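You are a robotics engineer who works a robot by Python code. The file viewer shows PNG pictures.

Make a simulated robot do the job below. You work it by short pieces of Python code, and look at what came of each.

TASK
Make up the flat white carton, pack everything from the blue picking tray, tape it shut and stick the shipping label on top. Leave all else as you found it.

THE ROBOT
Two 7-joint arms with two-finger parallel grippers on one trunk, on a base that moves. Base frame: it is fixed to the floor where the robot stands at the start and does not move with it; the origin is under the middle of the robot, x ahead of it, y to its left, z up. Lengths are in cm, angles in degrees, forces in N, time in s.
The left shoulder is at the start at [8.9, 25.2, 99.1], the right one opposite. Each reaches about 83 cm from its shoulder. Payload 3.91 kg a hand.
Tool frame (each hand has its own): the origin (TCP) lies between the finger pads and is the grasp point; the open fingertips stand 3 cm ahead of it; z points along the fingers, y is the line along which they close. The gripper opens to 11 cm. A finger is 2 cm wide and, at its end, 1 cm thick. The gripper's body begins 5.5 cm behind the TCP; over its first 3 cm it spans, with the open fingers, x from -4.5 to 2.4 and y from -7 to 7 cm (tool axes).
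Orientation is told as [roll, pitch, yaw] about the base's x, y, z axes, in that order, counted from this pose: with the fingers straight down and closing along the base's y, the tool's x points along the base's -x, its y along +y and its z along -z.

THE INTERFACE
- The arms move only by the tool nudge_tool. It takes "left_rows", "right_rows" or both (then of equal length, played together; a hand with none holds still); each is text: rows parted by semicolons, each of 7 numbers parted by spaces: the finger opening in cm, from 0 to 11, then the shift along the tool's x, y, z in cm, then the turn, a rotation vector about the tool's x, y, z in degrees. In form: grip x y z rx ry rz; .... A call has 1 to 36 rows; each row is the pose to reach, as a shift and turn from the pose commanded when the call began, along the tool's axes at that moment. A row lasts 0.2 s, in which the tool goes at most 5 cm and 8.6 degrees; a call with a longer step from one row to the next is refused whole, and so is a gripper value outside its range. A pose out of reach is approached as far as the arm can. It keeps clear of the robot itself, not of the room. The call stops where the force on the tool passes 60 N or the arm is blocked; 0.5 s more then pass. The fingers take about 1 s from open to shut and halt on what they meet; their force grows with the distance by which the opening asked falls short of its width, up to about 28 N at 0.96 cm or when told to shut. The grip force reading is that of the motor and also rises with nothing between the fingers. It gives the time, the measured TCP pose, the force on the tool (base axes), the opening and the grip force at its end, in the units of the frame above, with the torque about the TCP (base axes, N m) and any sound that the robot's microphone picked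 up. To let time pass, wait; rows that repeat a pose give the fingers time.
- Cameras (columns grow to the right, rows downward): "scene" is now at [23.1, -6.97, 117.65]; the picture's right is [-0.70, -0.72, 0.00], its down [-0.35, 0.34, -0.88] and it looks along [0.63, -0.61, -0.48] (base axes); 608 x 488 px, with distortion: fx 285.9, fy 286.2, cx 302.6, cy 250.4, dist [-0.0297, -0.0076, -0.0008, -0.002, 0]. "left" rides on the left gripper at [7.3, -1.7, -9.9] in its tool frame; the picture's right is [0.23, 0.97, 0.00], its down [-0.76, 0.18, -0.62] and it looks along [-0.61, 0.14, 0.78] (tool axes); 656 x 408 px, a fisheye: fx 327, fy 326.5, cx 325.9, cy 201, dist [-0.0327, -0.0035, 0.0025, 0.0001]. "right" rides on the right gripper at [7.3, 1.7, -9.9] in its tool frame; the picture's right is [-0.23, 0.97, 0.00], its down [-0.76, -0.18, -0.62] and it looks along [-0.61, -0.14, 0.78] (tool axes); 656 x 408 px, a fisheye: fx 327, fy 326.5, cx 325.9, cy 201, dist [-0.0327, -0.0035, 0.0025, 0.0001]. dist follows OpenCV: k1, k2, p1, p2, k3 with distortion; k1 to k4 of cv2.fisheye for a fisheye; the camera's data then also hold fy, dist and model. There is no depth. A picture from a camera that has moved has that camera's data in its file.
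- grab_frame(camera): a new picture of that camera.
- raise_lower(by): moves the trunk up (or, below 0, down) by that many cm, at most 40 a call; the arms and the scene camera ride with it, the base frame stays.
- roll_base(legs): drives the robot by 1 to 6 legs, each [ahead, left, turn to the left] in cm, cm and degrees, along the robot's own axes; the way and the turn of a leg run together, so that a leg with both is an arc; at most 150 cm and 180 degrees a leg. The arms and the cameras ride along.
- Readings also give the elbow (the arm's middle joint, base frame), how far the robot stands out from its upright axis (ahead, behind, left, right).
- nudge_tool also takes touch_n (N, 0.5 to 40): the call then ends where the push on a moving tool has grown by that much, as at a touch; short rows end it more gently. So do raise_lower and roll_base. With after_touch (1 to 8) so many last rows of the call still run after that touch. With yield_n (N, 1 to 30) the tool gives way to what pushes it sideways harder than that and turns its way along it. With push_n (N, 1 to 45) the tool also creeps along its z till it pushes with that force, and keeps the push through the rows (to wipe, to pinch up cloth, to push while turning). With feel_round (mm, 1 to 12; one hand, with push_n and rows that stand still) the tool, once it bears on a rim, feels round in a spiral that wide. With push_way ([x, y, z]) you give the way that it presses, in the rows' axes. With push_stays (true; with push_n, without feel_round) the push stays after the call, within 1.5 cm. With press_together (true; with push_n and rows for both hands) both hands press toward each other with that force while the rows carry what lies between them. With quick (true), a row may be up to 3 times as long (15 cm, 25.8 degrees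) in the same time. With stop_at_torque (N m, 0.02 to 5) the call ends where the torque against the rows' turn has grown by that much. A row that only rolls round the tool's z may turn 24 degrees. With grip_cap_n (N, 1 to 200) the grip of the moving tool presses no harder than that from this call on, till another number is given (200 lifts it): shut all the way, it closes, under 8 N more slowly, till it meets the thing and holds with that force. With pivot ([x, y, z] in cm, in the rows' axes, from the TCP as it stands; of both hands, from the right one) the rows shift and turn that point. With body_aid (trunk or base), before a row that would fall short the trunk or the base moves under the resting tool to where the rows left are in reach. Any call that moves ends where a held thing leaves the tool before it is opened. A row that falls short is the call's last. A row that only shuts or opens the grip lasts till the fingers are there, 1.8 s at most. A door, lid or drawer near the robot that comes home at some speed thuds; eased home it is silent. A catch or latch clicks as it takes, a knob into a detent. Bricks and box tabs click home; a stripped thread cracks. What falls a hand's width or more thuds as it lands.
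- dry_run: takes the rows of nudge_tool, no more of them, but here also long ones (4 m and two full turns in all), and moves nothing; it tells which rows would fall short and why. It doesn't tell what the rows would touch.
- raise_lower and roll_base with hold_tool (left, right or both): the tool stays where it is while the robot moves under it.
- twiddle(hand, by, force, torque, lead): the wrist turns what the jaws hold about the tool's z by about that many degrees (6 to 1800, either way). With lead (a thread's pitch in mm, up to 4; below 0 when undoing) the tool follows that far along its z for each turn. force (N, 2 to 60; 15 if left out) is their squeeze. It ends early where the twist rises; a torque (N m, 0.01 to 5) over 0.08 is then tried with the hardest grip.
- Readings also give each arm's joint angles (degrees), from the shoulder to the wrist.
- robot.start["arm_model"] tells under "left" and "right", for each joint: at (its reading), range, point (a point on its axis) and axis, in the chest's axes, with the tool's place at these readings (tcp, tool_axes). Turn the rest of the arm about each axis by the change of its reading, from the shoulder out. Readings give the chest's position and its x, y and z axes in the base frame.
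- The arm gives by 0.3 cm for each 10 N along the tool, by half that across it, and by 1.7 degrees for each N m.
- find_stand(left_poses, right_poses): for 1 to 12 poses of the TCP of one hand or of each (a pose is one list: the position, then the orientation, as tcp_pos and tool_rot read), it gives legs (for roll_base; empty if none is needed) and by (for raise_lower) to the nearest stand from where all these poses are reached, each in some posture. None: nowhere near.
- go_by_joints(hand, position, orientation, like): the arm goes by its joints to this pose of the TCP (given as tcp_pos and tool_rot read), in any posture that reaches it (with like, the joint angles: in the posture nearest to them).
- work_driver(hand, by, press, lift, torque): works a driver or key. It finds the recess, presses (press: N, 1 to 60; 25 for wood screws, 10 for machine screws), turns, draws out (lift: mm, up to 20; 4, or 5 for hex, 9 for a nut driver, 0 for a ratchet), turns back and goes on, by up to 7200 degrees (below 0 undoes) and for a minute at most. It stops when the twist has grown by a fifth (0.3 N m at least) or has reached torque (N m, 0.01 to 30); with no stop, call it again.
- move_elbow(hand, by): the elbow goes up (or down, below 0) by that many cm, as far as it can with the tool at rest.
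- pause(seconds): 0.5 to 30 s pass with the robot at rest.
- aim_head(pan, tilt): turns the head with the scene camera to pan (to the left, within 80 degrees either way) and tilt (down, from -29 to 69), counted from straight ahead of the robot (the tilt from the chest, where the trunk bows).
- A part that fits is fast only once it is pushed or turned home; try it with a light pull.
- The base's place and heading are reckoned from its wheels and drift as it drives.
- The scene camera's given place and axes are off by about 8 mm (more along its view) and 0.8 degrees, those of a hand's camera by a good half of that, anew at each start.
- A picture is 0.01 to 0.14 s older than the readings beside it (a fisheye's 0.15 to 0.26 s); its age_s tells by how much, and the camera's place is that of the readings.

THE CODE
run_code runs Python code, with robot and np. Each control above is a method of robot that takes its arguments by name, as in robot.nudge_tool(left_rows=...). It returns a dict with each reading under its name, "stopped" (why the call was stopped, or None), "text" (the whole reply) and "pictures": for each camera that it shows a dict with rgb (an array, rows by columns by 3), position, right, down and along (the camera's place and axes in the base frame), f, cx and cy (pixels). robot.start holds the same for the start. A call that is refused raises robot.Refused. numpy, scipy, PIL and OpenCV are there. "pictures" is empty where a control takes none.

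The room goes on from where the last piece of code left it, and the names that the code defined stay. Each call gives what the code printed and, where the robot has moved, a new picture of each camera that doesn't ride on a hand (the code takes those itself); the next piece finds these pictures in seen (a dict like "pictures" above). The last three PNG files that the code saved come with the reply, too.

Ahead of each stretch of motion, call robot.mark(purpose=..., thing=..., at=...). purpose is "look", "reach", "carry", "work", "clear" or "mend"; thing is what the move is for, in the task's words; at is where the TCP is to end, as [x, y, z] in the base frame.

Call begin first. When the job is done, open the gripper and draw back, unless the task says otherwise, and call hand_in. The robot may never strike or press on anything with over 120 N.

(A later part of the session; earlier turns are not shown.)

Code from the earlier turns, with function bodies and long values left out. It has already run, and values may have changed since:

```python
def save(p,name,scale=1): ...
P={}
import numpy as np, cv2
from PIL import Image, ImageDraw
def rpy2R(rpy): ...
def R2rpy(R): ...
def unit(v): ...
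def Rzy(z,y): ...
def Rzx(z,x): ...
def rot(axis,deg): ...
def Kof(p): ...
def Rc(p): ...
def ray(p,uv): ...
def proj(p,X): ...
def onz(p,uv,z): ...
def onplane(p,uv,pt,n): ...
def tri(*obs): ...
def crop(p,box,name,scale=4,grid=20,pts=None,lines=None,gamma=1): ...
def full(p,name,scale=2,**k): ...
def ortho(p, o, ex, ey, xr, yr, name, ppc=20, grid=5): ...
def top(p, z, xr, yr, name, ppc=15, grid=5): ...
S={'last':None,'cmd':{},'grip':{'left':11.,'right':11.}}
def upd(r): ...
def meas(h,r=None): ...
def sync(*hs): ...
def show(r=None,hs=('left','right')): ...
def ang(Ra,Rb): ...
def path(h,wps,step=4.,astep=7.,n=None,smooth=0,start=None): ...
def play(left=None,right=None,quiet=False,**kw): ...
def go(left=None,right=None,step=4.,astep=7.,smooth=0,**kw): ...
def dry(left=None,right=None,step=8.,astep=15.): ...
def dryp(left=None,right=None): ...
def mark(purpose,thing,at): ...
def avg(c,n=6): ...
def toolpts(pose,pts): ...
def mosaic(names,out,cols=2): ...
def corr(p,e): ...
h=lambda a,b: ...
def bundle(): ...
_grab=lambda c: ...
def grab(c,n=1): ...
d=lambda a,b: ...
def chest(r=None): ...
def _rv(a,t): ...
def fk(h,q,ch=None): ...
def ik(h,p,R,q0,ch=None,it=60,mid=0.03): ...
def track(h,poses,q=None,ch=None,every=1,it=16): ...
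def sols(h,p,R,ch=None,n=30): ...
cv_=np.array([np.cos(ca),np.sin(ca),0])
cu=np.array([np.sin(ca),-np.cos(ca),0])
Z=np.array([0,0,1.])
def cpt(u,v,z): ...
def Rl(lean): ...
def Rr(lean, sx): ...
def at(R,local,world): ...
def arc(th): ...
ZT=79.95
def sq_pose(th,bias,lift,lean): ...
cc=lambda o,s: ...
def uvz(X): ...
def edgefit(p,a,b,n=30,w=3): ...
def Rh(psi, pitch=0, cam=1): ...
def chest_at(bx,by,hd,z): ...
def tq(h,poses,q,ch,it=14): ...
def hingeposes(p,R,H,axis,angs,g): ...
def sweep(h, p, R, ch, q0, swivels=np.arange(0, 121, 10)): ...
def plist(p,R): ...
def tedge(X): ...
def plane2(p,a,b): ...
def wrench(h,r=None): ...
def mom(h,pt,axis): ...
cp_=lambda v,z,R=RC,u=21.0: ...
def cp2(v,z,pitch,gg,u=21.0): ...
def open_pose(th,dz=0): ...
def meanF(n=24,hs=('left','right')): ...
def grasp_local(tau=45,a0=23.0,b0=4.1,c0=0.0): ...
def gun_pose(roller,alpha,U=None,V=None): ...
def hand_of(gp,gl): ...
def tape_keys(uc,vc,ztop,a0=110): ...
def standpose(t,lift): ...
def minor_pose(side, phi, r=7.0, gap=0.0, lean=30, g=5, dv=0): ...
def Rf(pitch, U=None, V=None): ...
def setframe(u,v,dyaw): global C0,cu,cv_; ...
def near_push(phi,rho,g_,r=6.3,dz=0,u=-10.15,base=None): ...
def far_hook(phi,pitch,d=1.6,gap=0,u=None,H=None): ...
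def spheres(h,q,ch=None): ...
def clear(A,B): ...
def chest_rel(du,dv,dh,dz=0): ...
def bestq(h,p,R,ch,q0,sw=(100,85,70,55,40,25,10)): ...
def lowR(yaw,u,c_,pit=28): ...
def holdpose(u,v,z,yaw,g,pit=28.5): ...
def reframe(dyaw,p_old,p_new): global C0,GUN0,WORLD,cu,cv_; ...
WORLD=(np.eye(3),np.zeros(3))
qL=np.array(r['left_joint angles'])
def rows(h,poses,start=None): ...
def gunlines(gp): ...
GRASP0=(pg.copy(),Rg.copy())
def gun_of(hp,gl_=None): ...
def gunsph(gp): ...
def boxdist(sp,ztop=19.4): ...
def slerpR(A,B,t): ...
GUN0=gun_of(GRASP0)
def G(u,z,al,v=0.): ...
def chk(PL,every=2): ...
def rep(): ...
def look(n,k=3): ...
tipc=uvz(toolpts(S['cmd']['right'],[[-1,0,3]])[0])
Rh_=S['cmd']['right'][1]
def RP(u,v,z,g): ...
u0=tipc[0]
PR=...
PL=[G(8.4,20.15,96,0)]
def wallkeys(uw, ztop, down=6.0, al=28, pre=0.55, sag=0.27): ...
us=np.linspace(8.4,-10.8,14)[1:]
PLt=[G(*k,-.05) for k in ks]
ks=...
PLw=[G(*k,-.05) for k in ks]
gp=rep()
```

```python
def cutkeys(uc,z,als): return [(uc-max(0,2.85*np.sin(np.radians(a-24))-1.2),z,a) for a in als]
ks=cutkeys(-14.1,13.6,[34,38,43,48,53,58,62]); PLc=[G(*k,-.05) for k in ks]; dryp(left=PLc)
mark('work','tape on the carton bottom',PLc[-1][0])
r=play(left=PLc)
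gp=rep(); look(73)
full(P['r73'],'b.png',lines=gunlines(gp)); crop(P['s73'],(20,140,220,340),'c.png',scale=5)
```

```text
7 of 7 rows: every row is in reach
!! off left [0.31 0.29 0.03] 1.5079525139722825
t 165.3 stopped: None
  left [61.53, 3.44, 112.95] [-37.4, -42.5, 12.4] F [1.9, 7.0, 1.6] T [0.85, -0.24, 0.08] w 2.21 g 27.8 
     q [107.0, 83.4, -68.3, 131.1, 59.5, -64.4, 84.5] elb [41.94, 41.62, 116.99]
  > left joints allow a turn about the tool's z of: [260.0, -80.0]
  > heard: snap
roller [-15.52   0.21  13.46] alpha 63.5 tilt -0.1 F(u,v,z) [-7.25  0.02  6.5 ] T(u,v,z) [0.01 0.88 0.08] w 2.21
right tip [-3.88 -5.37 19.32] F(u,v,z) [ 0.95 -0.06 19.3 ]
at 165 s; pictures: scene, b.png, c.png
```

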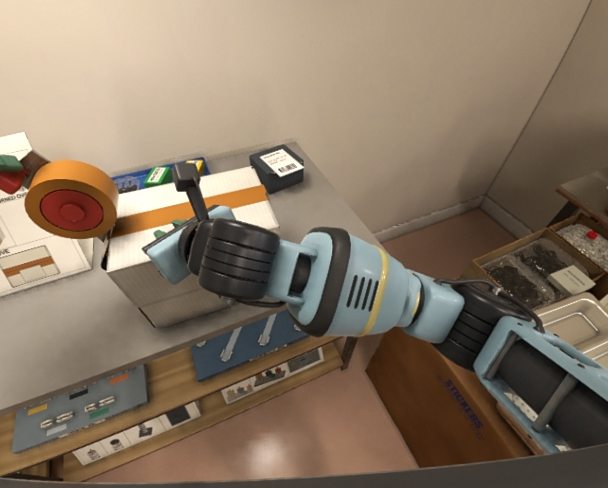

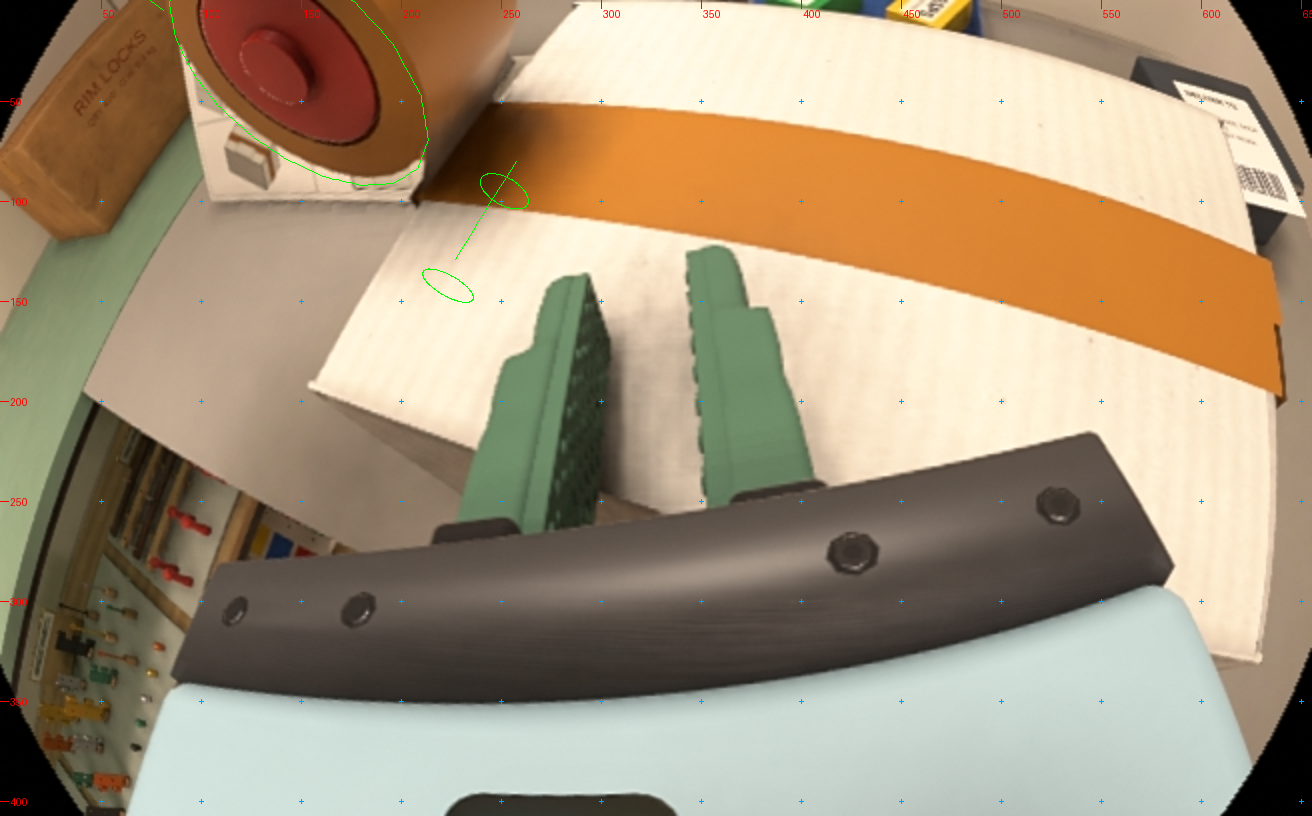

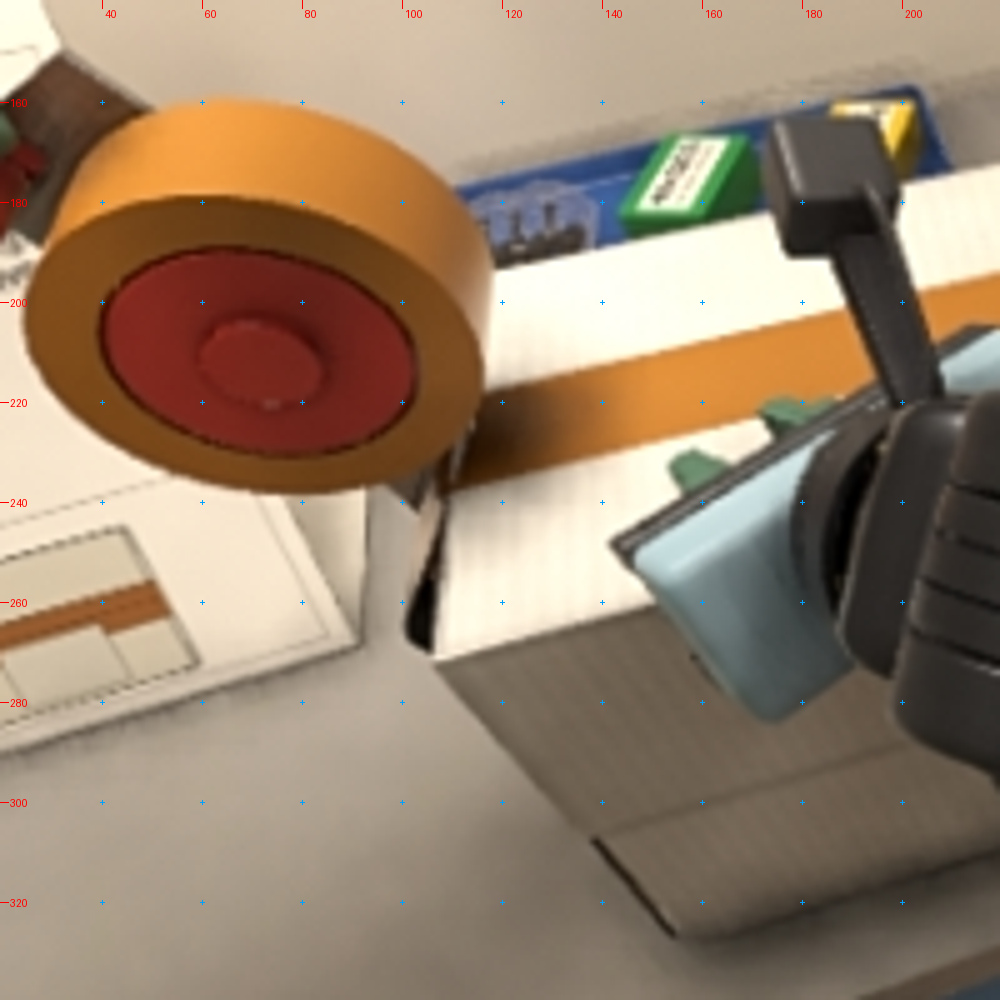

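```python
pgc,Rgc=GRASP0
g1=G(-17.5,14.2,58,-.3); g2=G(-21,14,42,-1.5)
wl=[g1,(np.array(g2[0])*.6+.4*(pgc+[0,0,12]),slerpR(g2[1],Rgc,.35),0),(pgc+[0,0,6],Rgc,0),(pgc+[0,0,1.3],Rgc,0)]
PL=path('left',wl,step=3.5,astep=6.5,smooth=2); print(len(PL))
q=np.array(S['last']['left_joint angles'])
for i,w in enumerate(PL):
    q,ep,er=ik('left',w[0],w[1],q,it=16); gp=gun_of(w); G_=gunsph(gp)
    print(i,uvz(gp[0]).round(1),q.round(0),'%.1f'%ep,'box %.1f %s'%boxdist(G_),'low %.1f'%min(p[2]-r-ZT for n,p,r in G_),'vmax %.0f'%max(uvz(p)[1]+r for n,p,r in G_+spheres('left',q)))
dryp(left=PL)
for nm,a,b in (('knee L',(1030/2,265/2),(1065/2,297/2)),('knee R',(1088/2,170/2),(1123/2,185/2)),('knee front L',(1000/2,255/2),(1035/2,280/2))):
    X,e=tri((P['l63'],a),(P['l65'],b)); print(nm,X,rot(Z,33.6)@X,e)
```

```text
20
0 [-16.6  -0.3  13.7] [104.  91. -67. 131.  63. -55.  83.] 0.0 box 1.7 roll low 12.3 vmax 3
1 [-17.8  -1.3  13.5] [102.  96. -67. 130.  68. -50.  82.] 0.0 box 2.9 roller low 12.1 vmax 3
2 [-18.6  -2.3  13.2] [100.  99. -68. 129.  73. -47.  82.] 0.0 box 3.6 roller low 11.6 vmax 3
3 [-19.2  -3.3  12.9] [ 98. 103. -69. 127.  79. -43.  82.] 0.0 box 4.2 roller low 11.2 vmax 2
4 [-19.9  -4.1  12.8] [ 97. 106. -70. 125.  85. -40.  80.] 0.0 box 4.9 roller low 11.0 vmax 2
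5 [-20.7  -4.8  12.7] [ 96. 108. -72. 123.  92. -38.  77.] 0.0 box 5.6 roller low 10.8 vmax 2
6 [-21.5  -5.3  12.7] [ 95. 110. -75. 120. 100. -36.  74.] 0.0 box 6.4 roller low 10.7 vmax 2
7 [-22.1  -5.6  12.9] [ 96. 111. -78. 118. 107. -36.  71.] 0.0 box 7.0 roller low 10.7 vmax 3
8 [-22.7  -6.   12.7] [ 97. 111. -80. 115. 112. -38.  70.] 0.0 box 7.6 roller low 10.4 vmax 3
9 [-23.1  -6.3  12.3] [ 97. 110. -82. 112. 115. -40.  72.] 0.0 box 8.0 roller low 10.0 vmax 3
10 [-23.4  -6.4  12.1] [ 97. 109. -84. 110. 117. -43.  74.] 0.0 box 8.3 roller low 9.6 vmax 3
11 [-23.7  -6.4  11.8] [ 98. 108. -86. 107. 120. -45.  75.] 0.0 box 8.6 roller low 9.2 vmax 3
12 [-24.1  -6.2  11.5] [ 98. 107. -88. 103. 123. -47.  77.] 0.0 box 9.0 roller low 8.8 vmax 4
13 [-24.6  -6.   11.2] [ 99. 106. -90. 100. 126. -50.  78.] 0.0 box 9.6 roller low 8.4 vmax 4
14 [-25.2  -5.6  10.8] [ 99. 105. -92.  96. 129. -52.  79.] 0.0 box 10.2 roller low 8.0 vmax 4
15 [-25.8  -5.2  10.5] [ 99. 103. -94.  92. 133. -55.  80.] 0.0 box 10.9 roller low 7.6 vmax 4
16 [-26.5  -4.6  10. ] [ 98. 101. -96.  88. 136. -58.  81.] 0.0 box 11.6 roller low 7.1 vmax 4
17 [-27.2  -3.9   9.1] [ 97.  99. -99.  83. 141. -60.  82.] 0.0 box 12.4 roller low 6.3 vmax 4
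18 [-27.7  -3.4   7.4] [  94.   96. -101.   78.  146.  -60.   80.] 0.0 box 12.9 roller low 4.3 vmax 4
19 [-27.9  -3.5   4.4] [  89.   93. -101.   75.  151.  -58.   74.] 0.0 box 13.1 roller low 1.3 vmax 4
20 of 20 rows: every row is in reach
knee L [14.32  8.18 44.22] [ 7.39 14.74 44.22] [0.3 0.3]
knee R [ -1.46 -12.86  40.94] [  5.9  -11.52  40.94] [0.14 0.14]
knee front L [16.41  6.4  40.7 ] [10.13 14.41 40.7 ] [0.06 0.06]
at 165 s; pictures: scene
```

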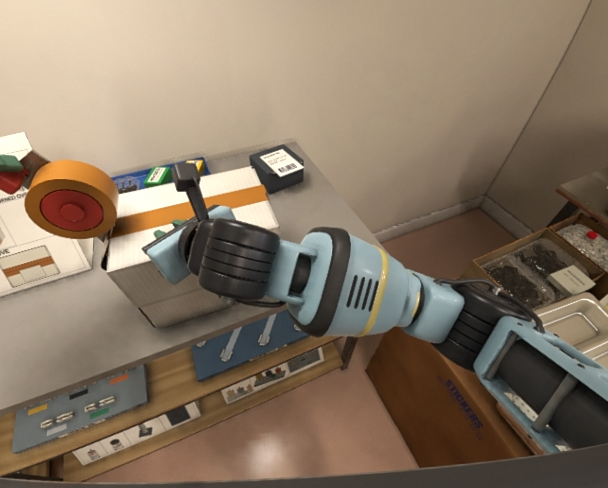

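```python
mark('carry','tape gun',pgc)
r=play(left=PL); rep()
r=play(left=path('left',[(pgc+[0,0,-.5],Rgc,0)],step=.35),touch_n=2.5); rep()
look(74); full(P['r74'],'b.png',lines=gunlines(GUN0)); crop(P['s74'],(0,140,220,380),'c.png',scale=4.5)
```

```text
t 169.9 stopped: None
  left [63.55, 30.61, 84.77] [0.1, 40.7, 90.0] F [0.6, -0.4, -4.5] T [0.34, 0.07, 0.01] w 2.19 g 28.5 
     q [92.7, 92.3, -104.9, 74.2, 150.8, -58.1, 73.8] elb [37.75, 45.25, 115.77]
  > left joints allow a turn about the tool's z of: [240.0, -100.0]
roller [-28.07  -3.4    4.16] alpha 0.3 tilt -14.9 F(u,v,z) [0.23 0.68 0.4 ] T(u,v,z) [-0.16  0.31  0.01] w 2.19
right tip [-3.85 -5.35 19.32] F(u,v,z) [ 0.44 -0.09 19.5 ]
t 171.6 stopped: stopped in row 6 (left hand): the force on the tool changed by as much as was asked; the commanded pose now lies on the row's line, as far along as the tool got
  left [63.71, 30.41, 83.58] [0.0, 41.0, 89.9] F [-1.0, -0.1, -0.6] T [0.27, 0.0, -0.04] w 2.19 g 27.5 
     q [91.4, 91.1, -105.9, 72.9, 153.5, -57.3, 71.1] elb [38.17, 44.81, 114.87]
  > left joints allow a turn about the tool's z of: [240.0, -100.0]
  > stopped in row 6 (left hand): the force on the tool changed by as much as was asked; the commanded pose now lies on the row's line, as far along as the tool got
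roller [-27.91  -3.2    3.07] alpha 0.0 tilt -14.9 F(u,v,z) [ 0.36 -0.94  4.3 ] T(u,v,z) [-0.07  0.26 -0.04] w 2.19
right tip [-3.77 -5.45 19.53] F(u,v,z) [ 0.01 -0.82  1.2 ]
at 172 s; pictures: scene, b.png, c.png
```

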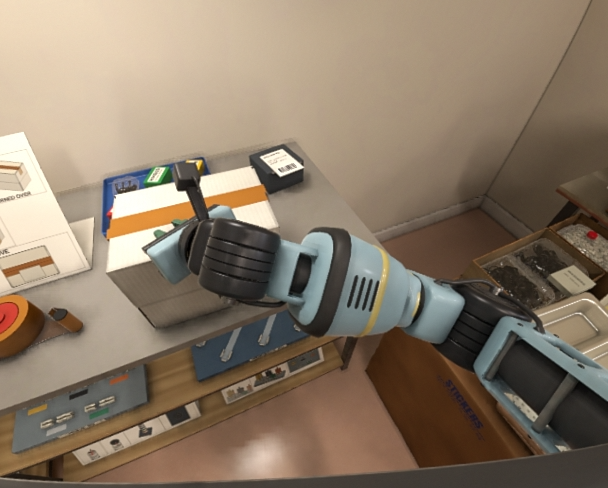

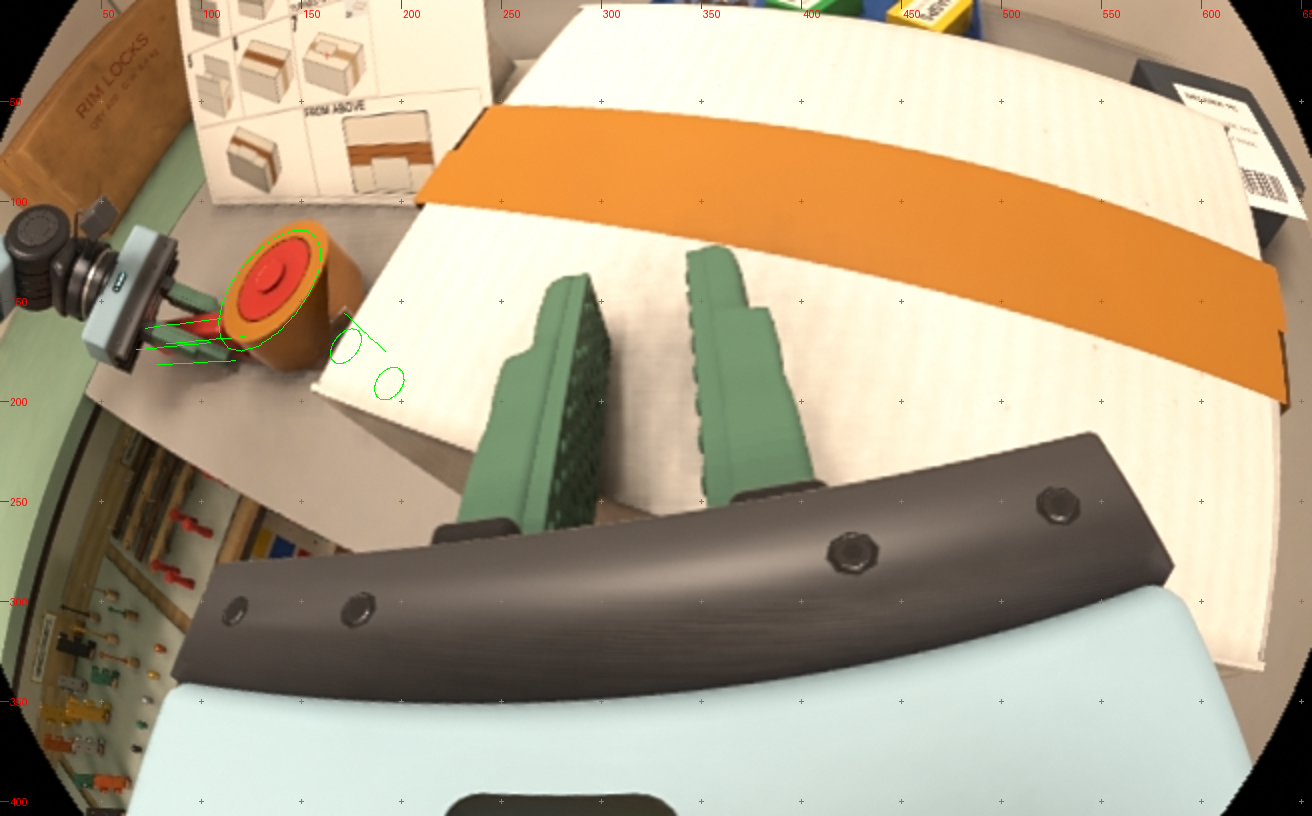

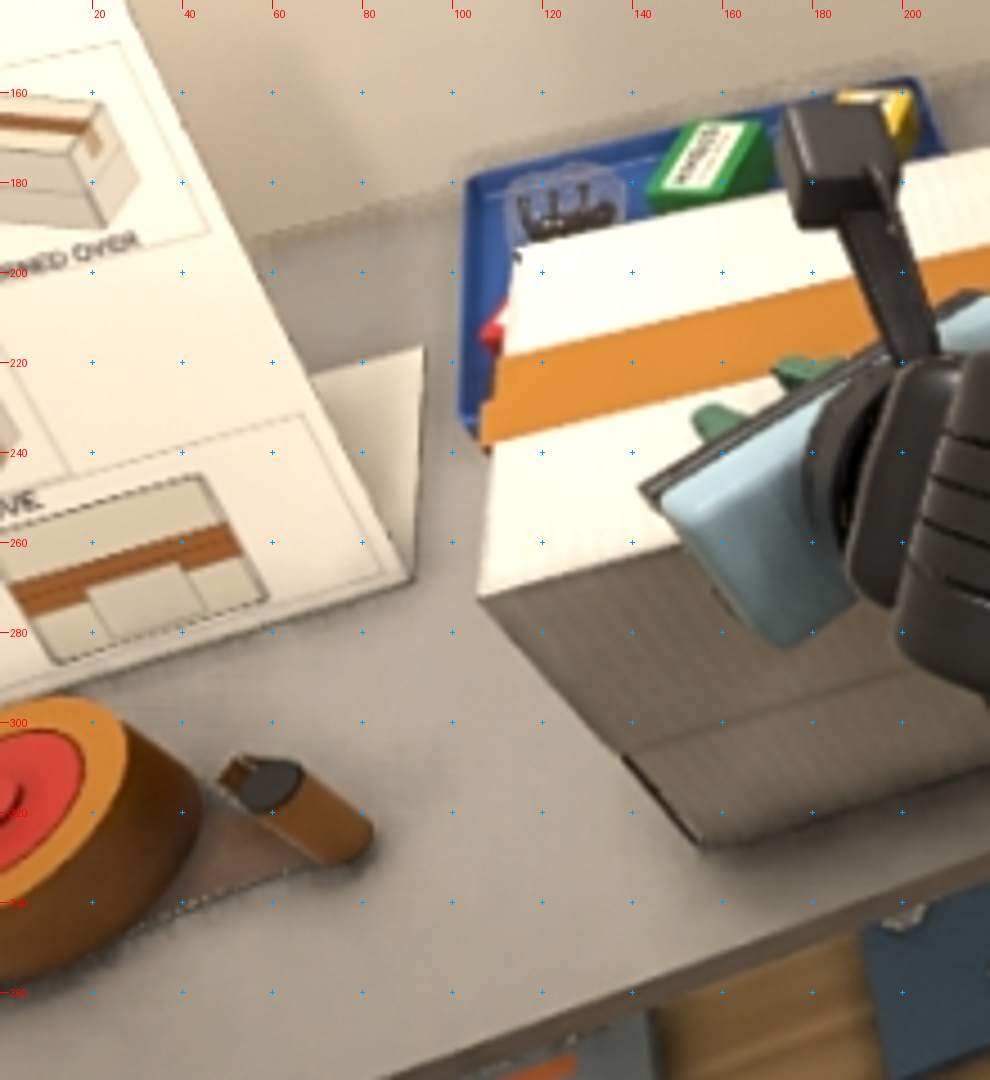

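```python
def Wp(n):
    """picture n with its camera pose moved into the present base frame (pictures from before the base turn)"""
    p=dict(P[n]); Rw,tw=WORLD
    p['position']=Rw@np.array(p['position'])+tw
    for k in ('right','down','along'): p[k]=Rw@np.array(p[k])
    return p
ims=[]
for n in ('s4','r37','l27','l28'):
    ims.append(ortho(Wp(n),cpt(0,0,4.5),cu,-cv_,(-28,16),(-50,-14),None,ppc=15,grid=5))
W_=Image.new('RGB',(1320,1080))
for i,im in enumerate(ims): W_.paste(im,((i%2)*660,(i//2)*540))
W_.save('a.png')
```

```text
at 172 s; pictures: a.png
```

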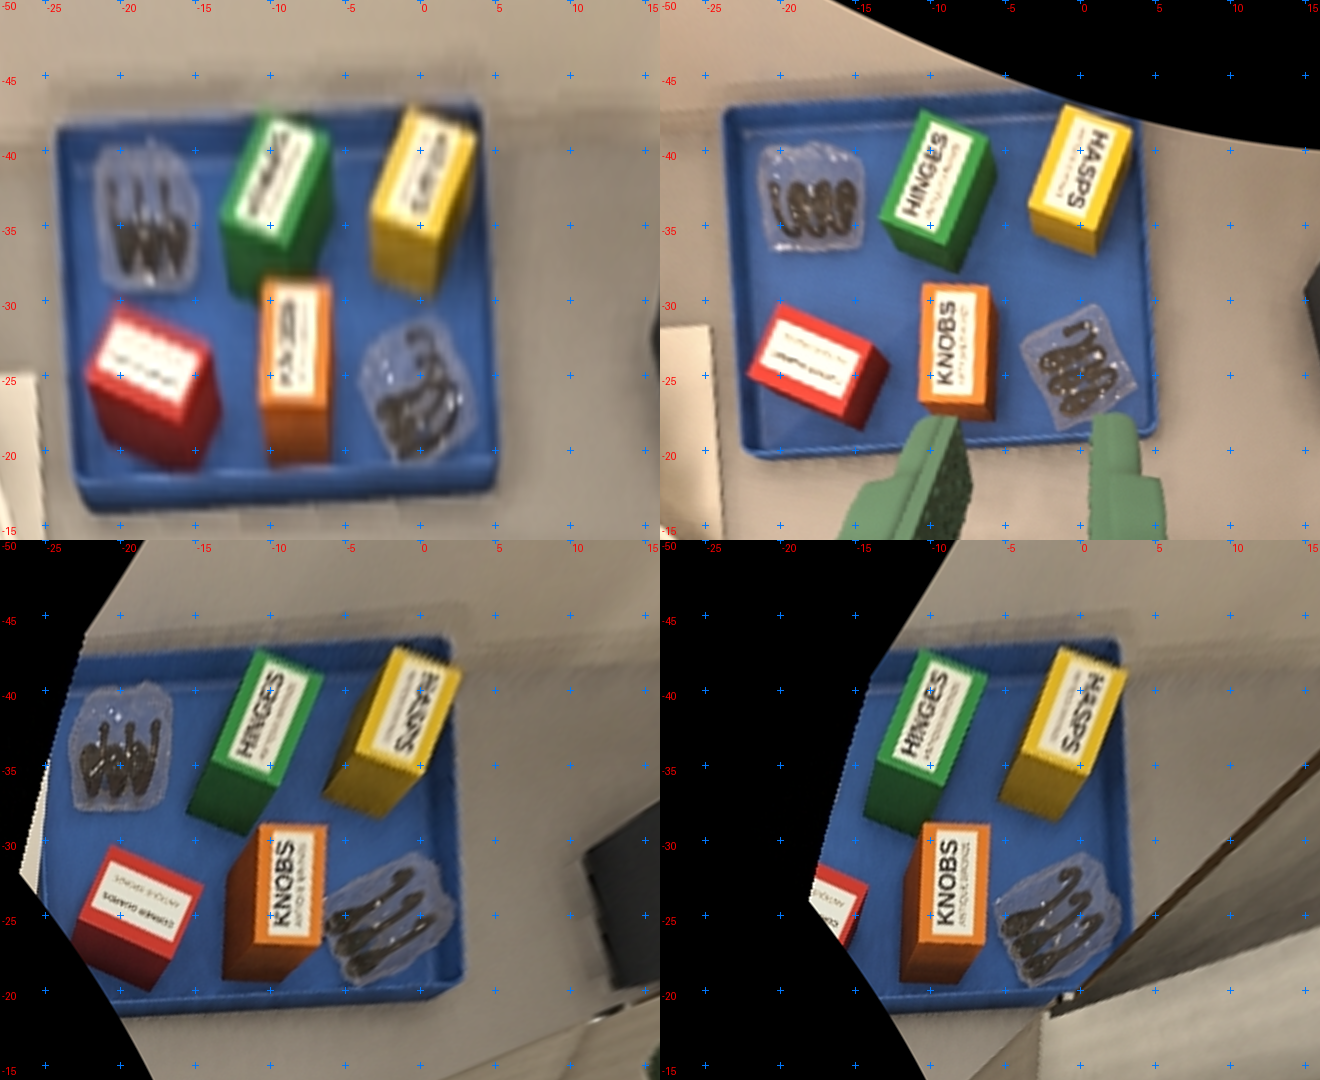

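```python
for uv in ((366,371),(420,465)): print('orange floor',uvz(onz(P['s74'],uv,0)))
for uv in ((395,262),(295,139)): print('table corner',uvz(onz(P['s74'],uv,ZT)))
print('base',uvz([0.32,0,0]))
def chest_uv(u0,v0,hd,z=117.8):
    b=cpt(u0,v0,0); return chest_at(b[0],b[1],hd,z)
def flip_pose(side,th,beta,c,cam0=1,half=13.37,gap=0,g=9,yaw=0):
    """side -1 left, +1 right; th turn about u; beta tilt (wrist toward the box's first up); c axis centre (world); cam0=+1 camera up at the start"""
    U=rot(Z,yaw)@cu; up=rot(U,th)@Z; t=np.radians(beta)
    z=-side*np.cos(t)*U-np.sin(t)*up; R=Rzx(z,cam0*up)
    tip=c+side*(half+gap+abs(np.sin(t)))*U
    return (tip-3*z,R,g)
def flip_path(side,sgn,cam0,b0,bm,b1,n=13,c0=(0,0,12),c1=(4,4,7.4)):
    out=[]
    for t in np.linspace(0,1,n):
        th=180*t; b=np.interp(t,[0,.5,1],[b0,bm,-b1]); z=np.interp(t,[0,.15,.5,.8,1],[c0[2],17.5,17.5,14,c1[2]])
        out.append(flip_pose(side,sgn*th,b,cpt(c0[0]+(c1[0]-c0[0])*t,c0[1]+(c1[1]-c0[1])*t,z),cam0))
    return out
c_=chest_uv(3,-35.5,-28)
import io,contextlib
for cam0,b0,b1 in ((1,22,36),(-1,28,24)):
  for sgn in (1,-1):
    bm=15*sgn   # +th about u: up turns toward -v (the robot)
    print('== cam0',cam0,'sgn',sgn)
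    for h_,side in (('left',-1),('right',1)):
        ps=flip_path(side,sgn,cam0,b0,bm,b1)
        with contextlib.redirect_stdout(io.StringIO()): ss=sols(h_,*ps[0][:2],c_,n=14)
        for q0 in ss:
            if not(-20<q0[0]<130 and q0[2]<30): continue
            Q,e,m=tq(h_,ps,q0,c_,it=20)
            print('  ',h_,'err %.1f'%e,'margin %.0f'%m.min(),Q[0].round(0),Q[6].round(0),Q[-1].round(0))
```

```text
orange floor [ 46.83 -13.5  -79.95]
orange floor [ 49.01 -52.18 -79.95]
table corner [ 39.8  -11.32   0.  ]
table corner [37.45 50.45  0.  ]
base [ -2.46 -58.6  -79.95]
== cam0 1 sgn 1
   left err 21.0 margin 1 [ -9.  47.  22. 130. -67.  67. -69.] [  -1.   15.   30.  133.  -71.   75. -154.] [  12.   37.    8.  127.  -93.   81. -171.]
   left err 37.3 margin 1 [  81.   96.  -96.  130.  -18.   34. -113.] [ 164.  140. -146.  134.  -51.   48. -171.] [ 169.  136. -146.  128.  -81.   68. -171.]
   left err 17.5 margin 1 [  93.   96. -108.  130.  159.  -35.   69.] [ 148.  115. -146.  134.  163.  -32.  -28.] [ 52.  83. -60. 127. 117. -31. -66.]
   left err 0.0 margin 6 [ -7.  44.  22. 130. 111. -70. 112.] [ -3.  19.  28. 133. 112. -70.  24.] [ 10.  48.   3. 127.  91. -70. -54.]
   left err 0.0 margin 6 [ -19.  128.  -21.  130. -130.  -48.    3.] [  -8.  104.  -25.  133. -129.  -48.  -89.] [ -29.  121.    4.  127. -146.  -19. -154.]
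   right err 22.4 margin 1 [ 50.  36. -40. 114. -78.  66. -58.] [  31.   26.  -18.  117.  -74.   61. -153.] [  50.   29.  -32.  105.  -92.   84. -171.]
   right err 22.4 margin 1 [ 92.  50. -94. 114. -42.  35. -80.] [  35.   34.  -26.  117.  -67.   53. -156.] [  50.   29.  -32.  105.  -92.   84. -171.]
   right err 0.0 margin 21 [ 46.  32. -34. 114.  99. -72. 123.] [ 31.  26. -18. 117. 106. -62.  28.] [ 56.  35. -42. 105.  94. -75. -58.]
   right err 1.3 margin 1 [ 130.   33. -144.  114. -146.  -33.   35.] [ 109.   52. -123.  117. -141.  -34.  -64.] [ 131.   29. -146.  105. -162.  -30. -129.]
== cam0 1 sgn -1
   left err 0.0 margin 5 [ -9.  47.  22. 130. -67.  67. -69.] [-22.  54.  18. 133. -33.  37.  -8.] [-37. 105.  21. 127. -26.  18.  82.]
   left err 0.0 margin 5 [  81.   96.  -96.  130.  -18.   34. -113.] [ 56.  95. -81. 133.  36.  38. -75.] [-31. 113.  10. 127.   5.  16.  53.]
   left err 34.8 margin 1 [  93.   96. -108.  130.  159.  -35.   69.] [ 147.  112. -146.  134.  163.  -31.  148.] [-35. 119.   8. 117. 163. -33. 171.]
   left err 104.9 margin 1 [ -7.  44.  22. 130. 111. -70. 112.] [-24.  59.  18. 133. 154. -35. 165.] [-65.  70. 102. 143. 163.  49. 134.]
   left err 1.0 margin 1 [ -19.  128.  -21.  130. -130.  -48.    3.] [ -22.  117.  -18.  133. -118.  -60.   81.] [ -31.  146.  -10.  127. -105.  -43.  171.]
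   right err 0.0 margin 23 [ 50.  36. -40. 114. -78.  66. -58.] [ 49.  48. -48. 117. -46.  36.   9.] [ 89.  47. -88. 105. -60.  47. 112.]
   right err 0.0 margin 23 [ 92.  50. -94. 114. -42.  35. -80.] [ 76.  56. -82. 117.  -8.  28. -24.] [ 112.   43. -118.  105.  -34.   34.   93.]
   right err 39.0 margin 1 [ 46.  32. -34. 114.  99. -72. 123.] [ 65.  54. -68. 117. 156. -29. 171.] [ 125.   25. -146.   86.  163.  -58.  171.]
   right err 31.6 margin 1 [ 130.   33. -144.  114. -146.  -33.   35.] [ 113.   50. -128.  117. -136.  -36.  111.] [ 144.   16. -146.  114. -120.  -41.  171.]
== cam0 -1 sgn 1
   left err 0.0 margin 3 [ 77.  97. -88. 133. -30.  32.  81.] [  79.   95. -103.  133.   33.   37.  -72.] [  61.   83.  -75.  122.  -28.   29. -104.]
   left err 24.4 margin 1 [ -6.  46.  23. 133. 106. -72. -62.] [   1.   12.   31.  133.  108.  -78. -153.] [  12.   19.   19.  122.   89.  -94. -171.]
   left err 69.5 margin 1 [  -5.  117.  -23.  133. -150.  -32. -156.] [ 150.  112. -146.  129. -163.  -45. -171.] [  68.   41.  -41.   41. -163. -114. -171.]
   right err 0.0 margin 18 [ 102.   49. -103.  116.  -45.   32.  106.] [ 50.  49. -49. 117. -45.  36.   8.] [ 59.  40. -51. 100. -68.  64. -72.]
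   right err 25.4 margin 1 [ 52.  35. -39. 116.  96. -70. -52.] [  30.   22.  -15.  117.  103.  -66. -151.] [  42.   19.  -18.  100.   89.  -91. -171.]
== cam0 -1 sgn -1
   left err 0.8 margin 1 [ 77.  97. -88. 133. -30.  32.  81.] [ 53.  95. -79. 133.  36.  39. 105.] [-39. 144. -10. 122.  70.  56. 171.]
   left err 0.0 margin 9 [ -6.  46.  23. 133. 106. -72. -62.] [ -8.  27.  25. 133. 117. -61.  20.] [  6.  49.   2. 122. 106. -61. 111.]
   left err 0.0 margin 9 [  -5.  117.  -23.  133. -150.  -32. -156.] [ -20.  114.  -19.  133. -120.  -57.  -97.] [ -37.  130.   -2.  122. -123.  -42.    2.]
   right err 27.9 margin 1 [ 102.   49. -103.  116.  -45.   32.  106.] [  93.   56. -103.  117.   17.   28.  134.] [ 135.   21. -146.  107.   56.   49.  171.]
   right err 0.0 margin 26 [ 52.  35. -39. 116.  96. -70. -52.] [ 34.  31. -23. 117. 110. -56.  25.] [ 52.  35. -40. 100. 105. -71. 110.]
at 172 s; pictures: none, as the robot has not moved
```

```python
def Rp(az,tilt,cam=1):
    """fingers down, leaning forward along azimuth az (deg from +u) by tilt; camera on the leading side (cam=1)"""
    d=np.cos(np.radians(az))*cu+np.sin(np.radians(az))*cv_; t=np.radians(tilt)
    return Rzx(np.sin(t)*d-np.cos(t)*Z,cam*d)
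tests=[('yellow',(0,38.9,3.8),70,28),('green',(-9.8,38.4,3.8),67,28),('bag1',(-18.5,38,2.5),90,28),('orange',(-8.4,27.2,4.2),90,0),('red',(-18.2,26,4.2),156,0),('red2',(-18.2,26,4.2),-24,0),('bag2',(-.5,26,3),115,0),
 ('far R',(7.4,7.8,4),90,28),('far L',(.6,7.8,4),90,28),('near R',(7.4,0,4.5),90,0),('near L',(.6,0,4.5),90,0),('over',(2,2,27),90,0),('over t',(2,8,27),90,28),('end R',(13.3,4,3),0,28),('end L',(-5.3,4,3),0,-12)]
for st in ((3,-35.5,-28),(3,-36.5,-28),(5,-36,-24)):
    c_=chest_uv(*st); print(st,'shL',uvz(fk('left',qL,c_)[2][1]))
    for nm,p_,az,ti in tests:
        R=Rp(az,ti); o=sweep('left',cpt(*p_),R,c_,np.array([100,40,-60,70,80,-70,40.]),(95,75,55))
        print('  %-7s'%nm,*['%s%s'%(q.round(0).astype(int).tolist(),'' if c<1e-5 else '!') for s,q,c in o])
```

```text
(3, -35.5, -28) shL [-20.32 -24.47  37.05]
  yellow  [100, 21, -97, 53, 71, -49, 214] [91, 20, -75, 53, 56, -57, 209] [83, 17, -55, 53, 42, -64, 202]
  green   [99, 36, -94, 64, 73, -47, 205] [87, 34, -70, 64, 59, -57, 200] [76, 29, -47, 64, 46, -66, 192]
  bag1    [96, 43, -92, 68, 61, -52, 230] [82, 41, -66, 68, 49, -62, 222] [71, 35, -42, 68, 36, -69, 213]
  orange  [102, 35, -96, 74, 85, -76, 233] [88, 34, -72, 74, 69, -88, 230] [77, 28, -49, 74, 53, -98, 224]
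  red     [100, 49, -93, 82, 83, -75, -67] [82, 47, -64, 82, 69, -89, -71] [68, 39, -39, 82, 53, -100, -77]
  red2    [100, 49, -93, 82, 83, -75, 113] [82, 47, -64, 82, 69, -89, 109] [68, 39, -39, 82, 53, -100, 103]
  bag2    [102, 24, -98, 69, 85, -75, -96] [90, 24, -76, 69, 69, -86, -99] [80, 19, -55, 69, 53, -96, -105]
  far R   [103, 18, -109, 114, 45, -87, 298] [86, 21, -92, 114, 35, -98, 285] [69, 19, -74, 114, 22, -106, 269]
  far L   [102, 30, -110, 124, 40, -87, 296] [82, 33, -89, 124, 32, -97, 282] [63, 30, -68, 124, 20, -105, 265]
  near R  [105, 19, -107, 115, 74, -76, 292] [88, 21, -89, 115, 65, -93, 286] [71, 19, -71, 115, 54, -108, 277]
  near L  [105, 31, -107, 125, 71, -77, 290] [84, 33, -86, 125, 63, -94, 283] [65, 29, -66, 125, 53, -109, 273]
  over    [127, 32, -88, 123, 105, -92, 285] [108, 28, -67, 123, 97, -109, 289] [93, 19, -50, 123, 90, -128, 290]
  over t  [125, 31, -88, 129, 76, -100, 289] [106, 27, -69, 129, 67, -117, 283] [89, 18, -52, 129, 53, -133, 272]
  end R   [101, 25, -107, 111, 63, -46, 197] [84, 27, -87, 111, 58, -61, 187] [67, 24, -68, 111, 52, -75, 176]
  end L   [102, 36, -106, 119, 72, -87, 190] [81, 37, -83, 119, 62, -103, 183] [62, 32, -61, 119, 49, -118, 173]
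(3, -36.5, -28) shL [-20.32 -25.47  37.05]
  yellow  [100, 19, -96, 48, 73, -49, 210] [92, 18, -75, 48, 58, -56, 206] [85, 15, -55, 48, 43, -63, 200]
  green   [99, 34, -94, 60, 75, -47, 202] [88, 33, -70, 60, 61, -57, 197] [78, 28, -48, 60, 47, -65, 190]
  bag1    [96, 41, -92, 64, 63, -51, 227] [83, 39, -66, 64, 50, -60, 220] [73, 33, -43, 64, 37, -68, 211]
  orange  [102, 34, -96, 70, 85, -76, 231] [89, 33, -72, 70, 70, -87, 228] [78, 27, -50, 70, 53, -98, 222]
  red     [100, 48, -93, 79, 84, -75, -69] [83, 45, -65, 79, 69, -88, -72] [70, 38, -40, 79, 53, -100, -79]
  red2    [100, 48, -93, 79, 84, -75, 111] [83, 45, -65, 79, 69, -88, 108] [70, 38, -40, 79, 53, -100, 101]
  bag2    [102, 23, -98, 65, 85, -75, -99] [91, 23, -76, 65, 69, -85, -101] [81, 18, -55, 65, 53, -95, -107]
  far R   [103, 18, -109, 113, 45, -86, 297] [86, 21, -91, 113, 35, -97, 283] [69, 19, -73, 113, 22, -105, 268]
  far L   [102, 31, -109, 123, 41, -86, 294] [82, 33, -88, 123, 32, -96, 280] [63, 30, -67, 123, 20, -104, 263]
  near R  [105, 20, -106, 114, 75, -76, 290] [88, 22, -88, 114, 65, -92, 284] [71, 19, -71, 114, 54, -107, 275]
  near L  [105, 32, -107, 124, 71, -77, 288] [84, 34, -85, 124, 64, -93, 281] [65, 29, -65, 124, 53, -109, 271]
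  over    [127, 32, -88, 122, 105, -92, 283] [108, 28, -67, 122, 97, -109, 286] [93, 20, -50, 122, 89, -127, 287]
  over t  [125, 31, -89, 127, 76, -99, 287] [106, 28, -69, 127, 66, -116, 281] [89, 19, -52, 127, 52, -132, 270]
  end R   [101, 25, -107, 109, 64, -46, 195] [84, 27, -87, 109, 59, -61, 185] [67, 23, -67, 109, 52, -75, 175]
  end L   [102, 36, -106, 118, 72, -87, 188] [81, 37, -82, 118, 62, -103, 181] [63, 32, -60, 118, 49, -118, 171]
(5, -36, -24) shL [-19.03 -26.62  37.05]
  yellow  [100, 15, -97, 44, 76, -48, 206] [93, 14, -76, 44, 60, -55, 202] [86, 11, -56, 44, 45, -61, 196]
  green   [100, 30, -95, 56, 78, -46, 197] [89, 29, -72, 56, 63, -56, 193] [81, 24, -50, 56, 49, -64, 187]
  bag1    [97, 37, -93, 60, 65, -50, 223] [85, 35, -69, 60, 52, -59, 216] [76, 30, -46, 60, 38, -66, 208]
  orange  [103, 30, -96, 67, 86, -76, 227] [91, 29, -73, 67, 70, -87, 225] [80, 24, -52, 67, 53, -97, 220]
  red     [101, 44, -94, 75, 84, -75, -73] [85, 42, -67, 75, 69, -88, -75] [73, 35, -43, 75, 53, -99, -82]
  red2    [101, 44, -94, 75, 84, -75, 107] [85, 42, -67, 75, 69, -88, 105] [73, 35, -43, 75, 53, -99, 99]
  bag2    [102, 20, -98, 63, 86, -75, -102] [92, 19, -77, 63, 69, -85, -104] [82, 15, -57, 63, 52, -95, -109]
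  far R   [103, 17, -109, 113, 45, -85, 294] [86, 20, -92, 113, 35, -96, 281] [69, 18, -74, 113, 22, -104, 266]
  far L   [102, 30, -110, 123, 40, -84, 292] [82, 32, -89, 123, 32, -95, 277] [63, 29, -68, 123, 21, -103, 261]
  near R  [105, 18, -106, 114, 75, -76, 288] [88, 21, -89, 114, 65, -92, 282] [72, 18, -72, 114, 54, -107, 273]
  near L  [105, 31, -107, 123, 71, -77, 285] [85, 33, -86, 123, 64, -93, 278] [66, 28, -65, 123, 53, -109, 268]
  over    [127, 31, -88, 121, 105, -92, 280] [108, 27, -68, 121, 97, -109, 284] [93, 18, -51, 121, 88, -127, 284]
  over t  [125, 30, -88, 127, 75, -97, 285] [106, 27, -69, 127, 66, -115, 278] [90, 18, -53, 127, 52, -131, 267]
  end R   [101, 24, -107, 109, 66, -46, 191] [84, 26, -87, 109, 61, -61, 182] [68, 22, -68, 109, 54, -75, 172]
  end L   [102, 35, -106, 117, 72, -87, 185] [82, 36, -83, 117, 62, -103, 178] [63, 31, -61, 117, 49, -118, 168]
at 172 s; pictures: none, as the robot has not moved
```

```python
bx,by,hd=S['last']['robot x, y, heading']; B0=np.array([bx,by,0.]); B1=cpt(3,-36,0)*[1,1,0]; HD1=-28
dl=rot(Z,-hd)@(B1-B0); LEG=[round(dl[0],1),round(dl[1],1),round(HD1-hd,1)]; print(LEG)
def preim(w): Rz=rot(Z,hd-HD1); return (B0+Rz@(w[0]-B1),Rz@w[1],w[2])
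cF=cpt(-.15,.1,12)
preL=preim(flip_pose(-1,0,24,cF+[0,0,2.5],1,gap=5.5)); preR=preim(flip_pose(1,0,30,cF+[0,0,2],-1,gap=5.5))
print(uvz(preL[0]),uvz(preR[0]))
sync(); pl,Rl_=S['cmd']['left']; pr,Rr_=S['cmd']['right']
PL=[(pl,Rl_,3.4),(pl,Rl_,4.8)]+path('left',[(pl-6*Rl_[:,2]+[0,0,2],Rl_,5.5),(pl+[-6,-3,13],slerpR(Rl_,preL[1],.3),7),preL],n=27,smooth=2,start=(pl,Rl_))
PL=[(p,R,max(g,4.8) if i>1 else g) for i,(p,R,g) in enumerate(PL)]
Q,e,m=tq('left',PL,np.array(S['last']['left_joint angles']),chest()); print(e,m,Q[-1])
for sg in (1,-1):
    # roll half way about the fingers
    zmid=unit(Rr_[:,2]+preR[1][:,2]); Rm=Rzx(zmid,Z); Rm=Rm@rot([0,0,1],sg*85)
    wr=[(pr+[0,0,4],Rr_,2),((pr+preR[0])/2+[0,0,10]-2*cv_,Rm,6),preR]
    PR=path('right',wr,n=29,smooth=2)
    Q,e,m=tq('right',PR,np.array(S['last']['right_joint angles']),chest()); print(sg,'err %.1f'%e,m.round(0),Q[14].round(0),Q[-1].round(0),'box',min(boxdist(spheres('right',q)) for q in Q[2:]),'maxang',max(ang(a[1],b[1]) for a,b in zip(PR,PR[1:])))
```

```text
[np.float64(23.2), np.float64(2.0), 5.6]
[-23.98 -20.23  15.72] [ 19.79 -24.52  15.5 ]
7.414671866551613e-14 [57.53 37.2  31.99 18.31 10.37 45.94 83.88] [ 110.77  105.72 -115.01  125.69  150.71  -49.44   80.06]
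1 err 0.0 [75. 28. 73. 18.  3. 48. 54.] [  88.   34.  -60.  126. -110.   57.  100.] [ 76.  53. -65. 115. -62.  55. 118.] box (np.float64(6.4), 'body') maxang 5.707076177267463
-1 err 20.3 [62. 28. 63. 17.  3. 21.  1.] [ 107.   40.  -82.  127. -109.   37.  -71.] [  45.   25.  -17.  115.  -88.   94. -171.] box (np.float64(7.0), 'body') maxang 7.575844380837931
at 172 s; pictures: none, as the robot has not moved
```

```python
Rm=Rzx(unit(Rr_[:,2]+preR[1][:,2]),Z)@rot([0,0,1],85)
PR=path('right',[(pr+[0,0,4],Rr_,2),((pr+preR[0])/2+[0,0,10]-2*cv_,Rm,6),preR],n=26,smooth=2)
PL=[(pl,Rl_,3.6),(pl,Rl_,5)]+[(p,R,max(g,5)) for p,R,g in path('left',[(pl-6*Rl_[:,2]+[0,0,2],Rl_,5.5),(pl+[-6,-3,13],slerpR(Rl_,preL[1],.3),7),preL],n=24,smooth=2,start=(pl,Rl_))]
r=dryp(left=PL,right=PR)
if 'every row' in r['text']:
    mark('clear','tape gun',preL[0])
    r=play(left=PL,right=PR)
    look(75); full(P['l75'],'a.png'); full(P['r75'],'b.png'); full(P['s75'],'c.png')
```

```text
26 of 26 rows: every row is in reach
t 178.0 stopped: None
  left [42.85, 10.94, 95.7] [-0.2, 66.0, 69.2] F [1.0, 0.2, 0.3] T [-0.02, 0.0, -0.01] w 8.99 g 0.0 
     q [97.5, 104.4, -104.5, 125.8, 155.3, -47.5, 75.5] elb [32.07, 48.68, 117.58]
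  right [27.59, -30.24, 95.55] [0.0, -60.0, 69.2] F [0.7, -0.2, 0.1] T [0.02, 0.0, -0.01] w 9.04 g 0.0 
     q [44.7, 23.4, -16.2, 114.5, -89.5, 95.1, 128.3] elb [-4.46, -41.92, 89.41]
  > left joints allow a turn about the tool's z of: [280.0, -100.0]
  > right joints allow a turn about the tool's z of: [40.0, -300.0]
at 178 s; pictures: scene, a.png, b.png, c.png
```

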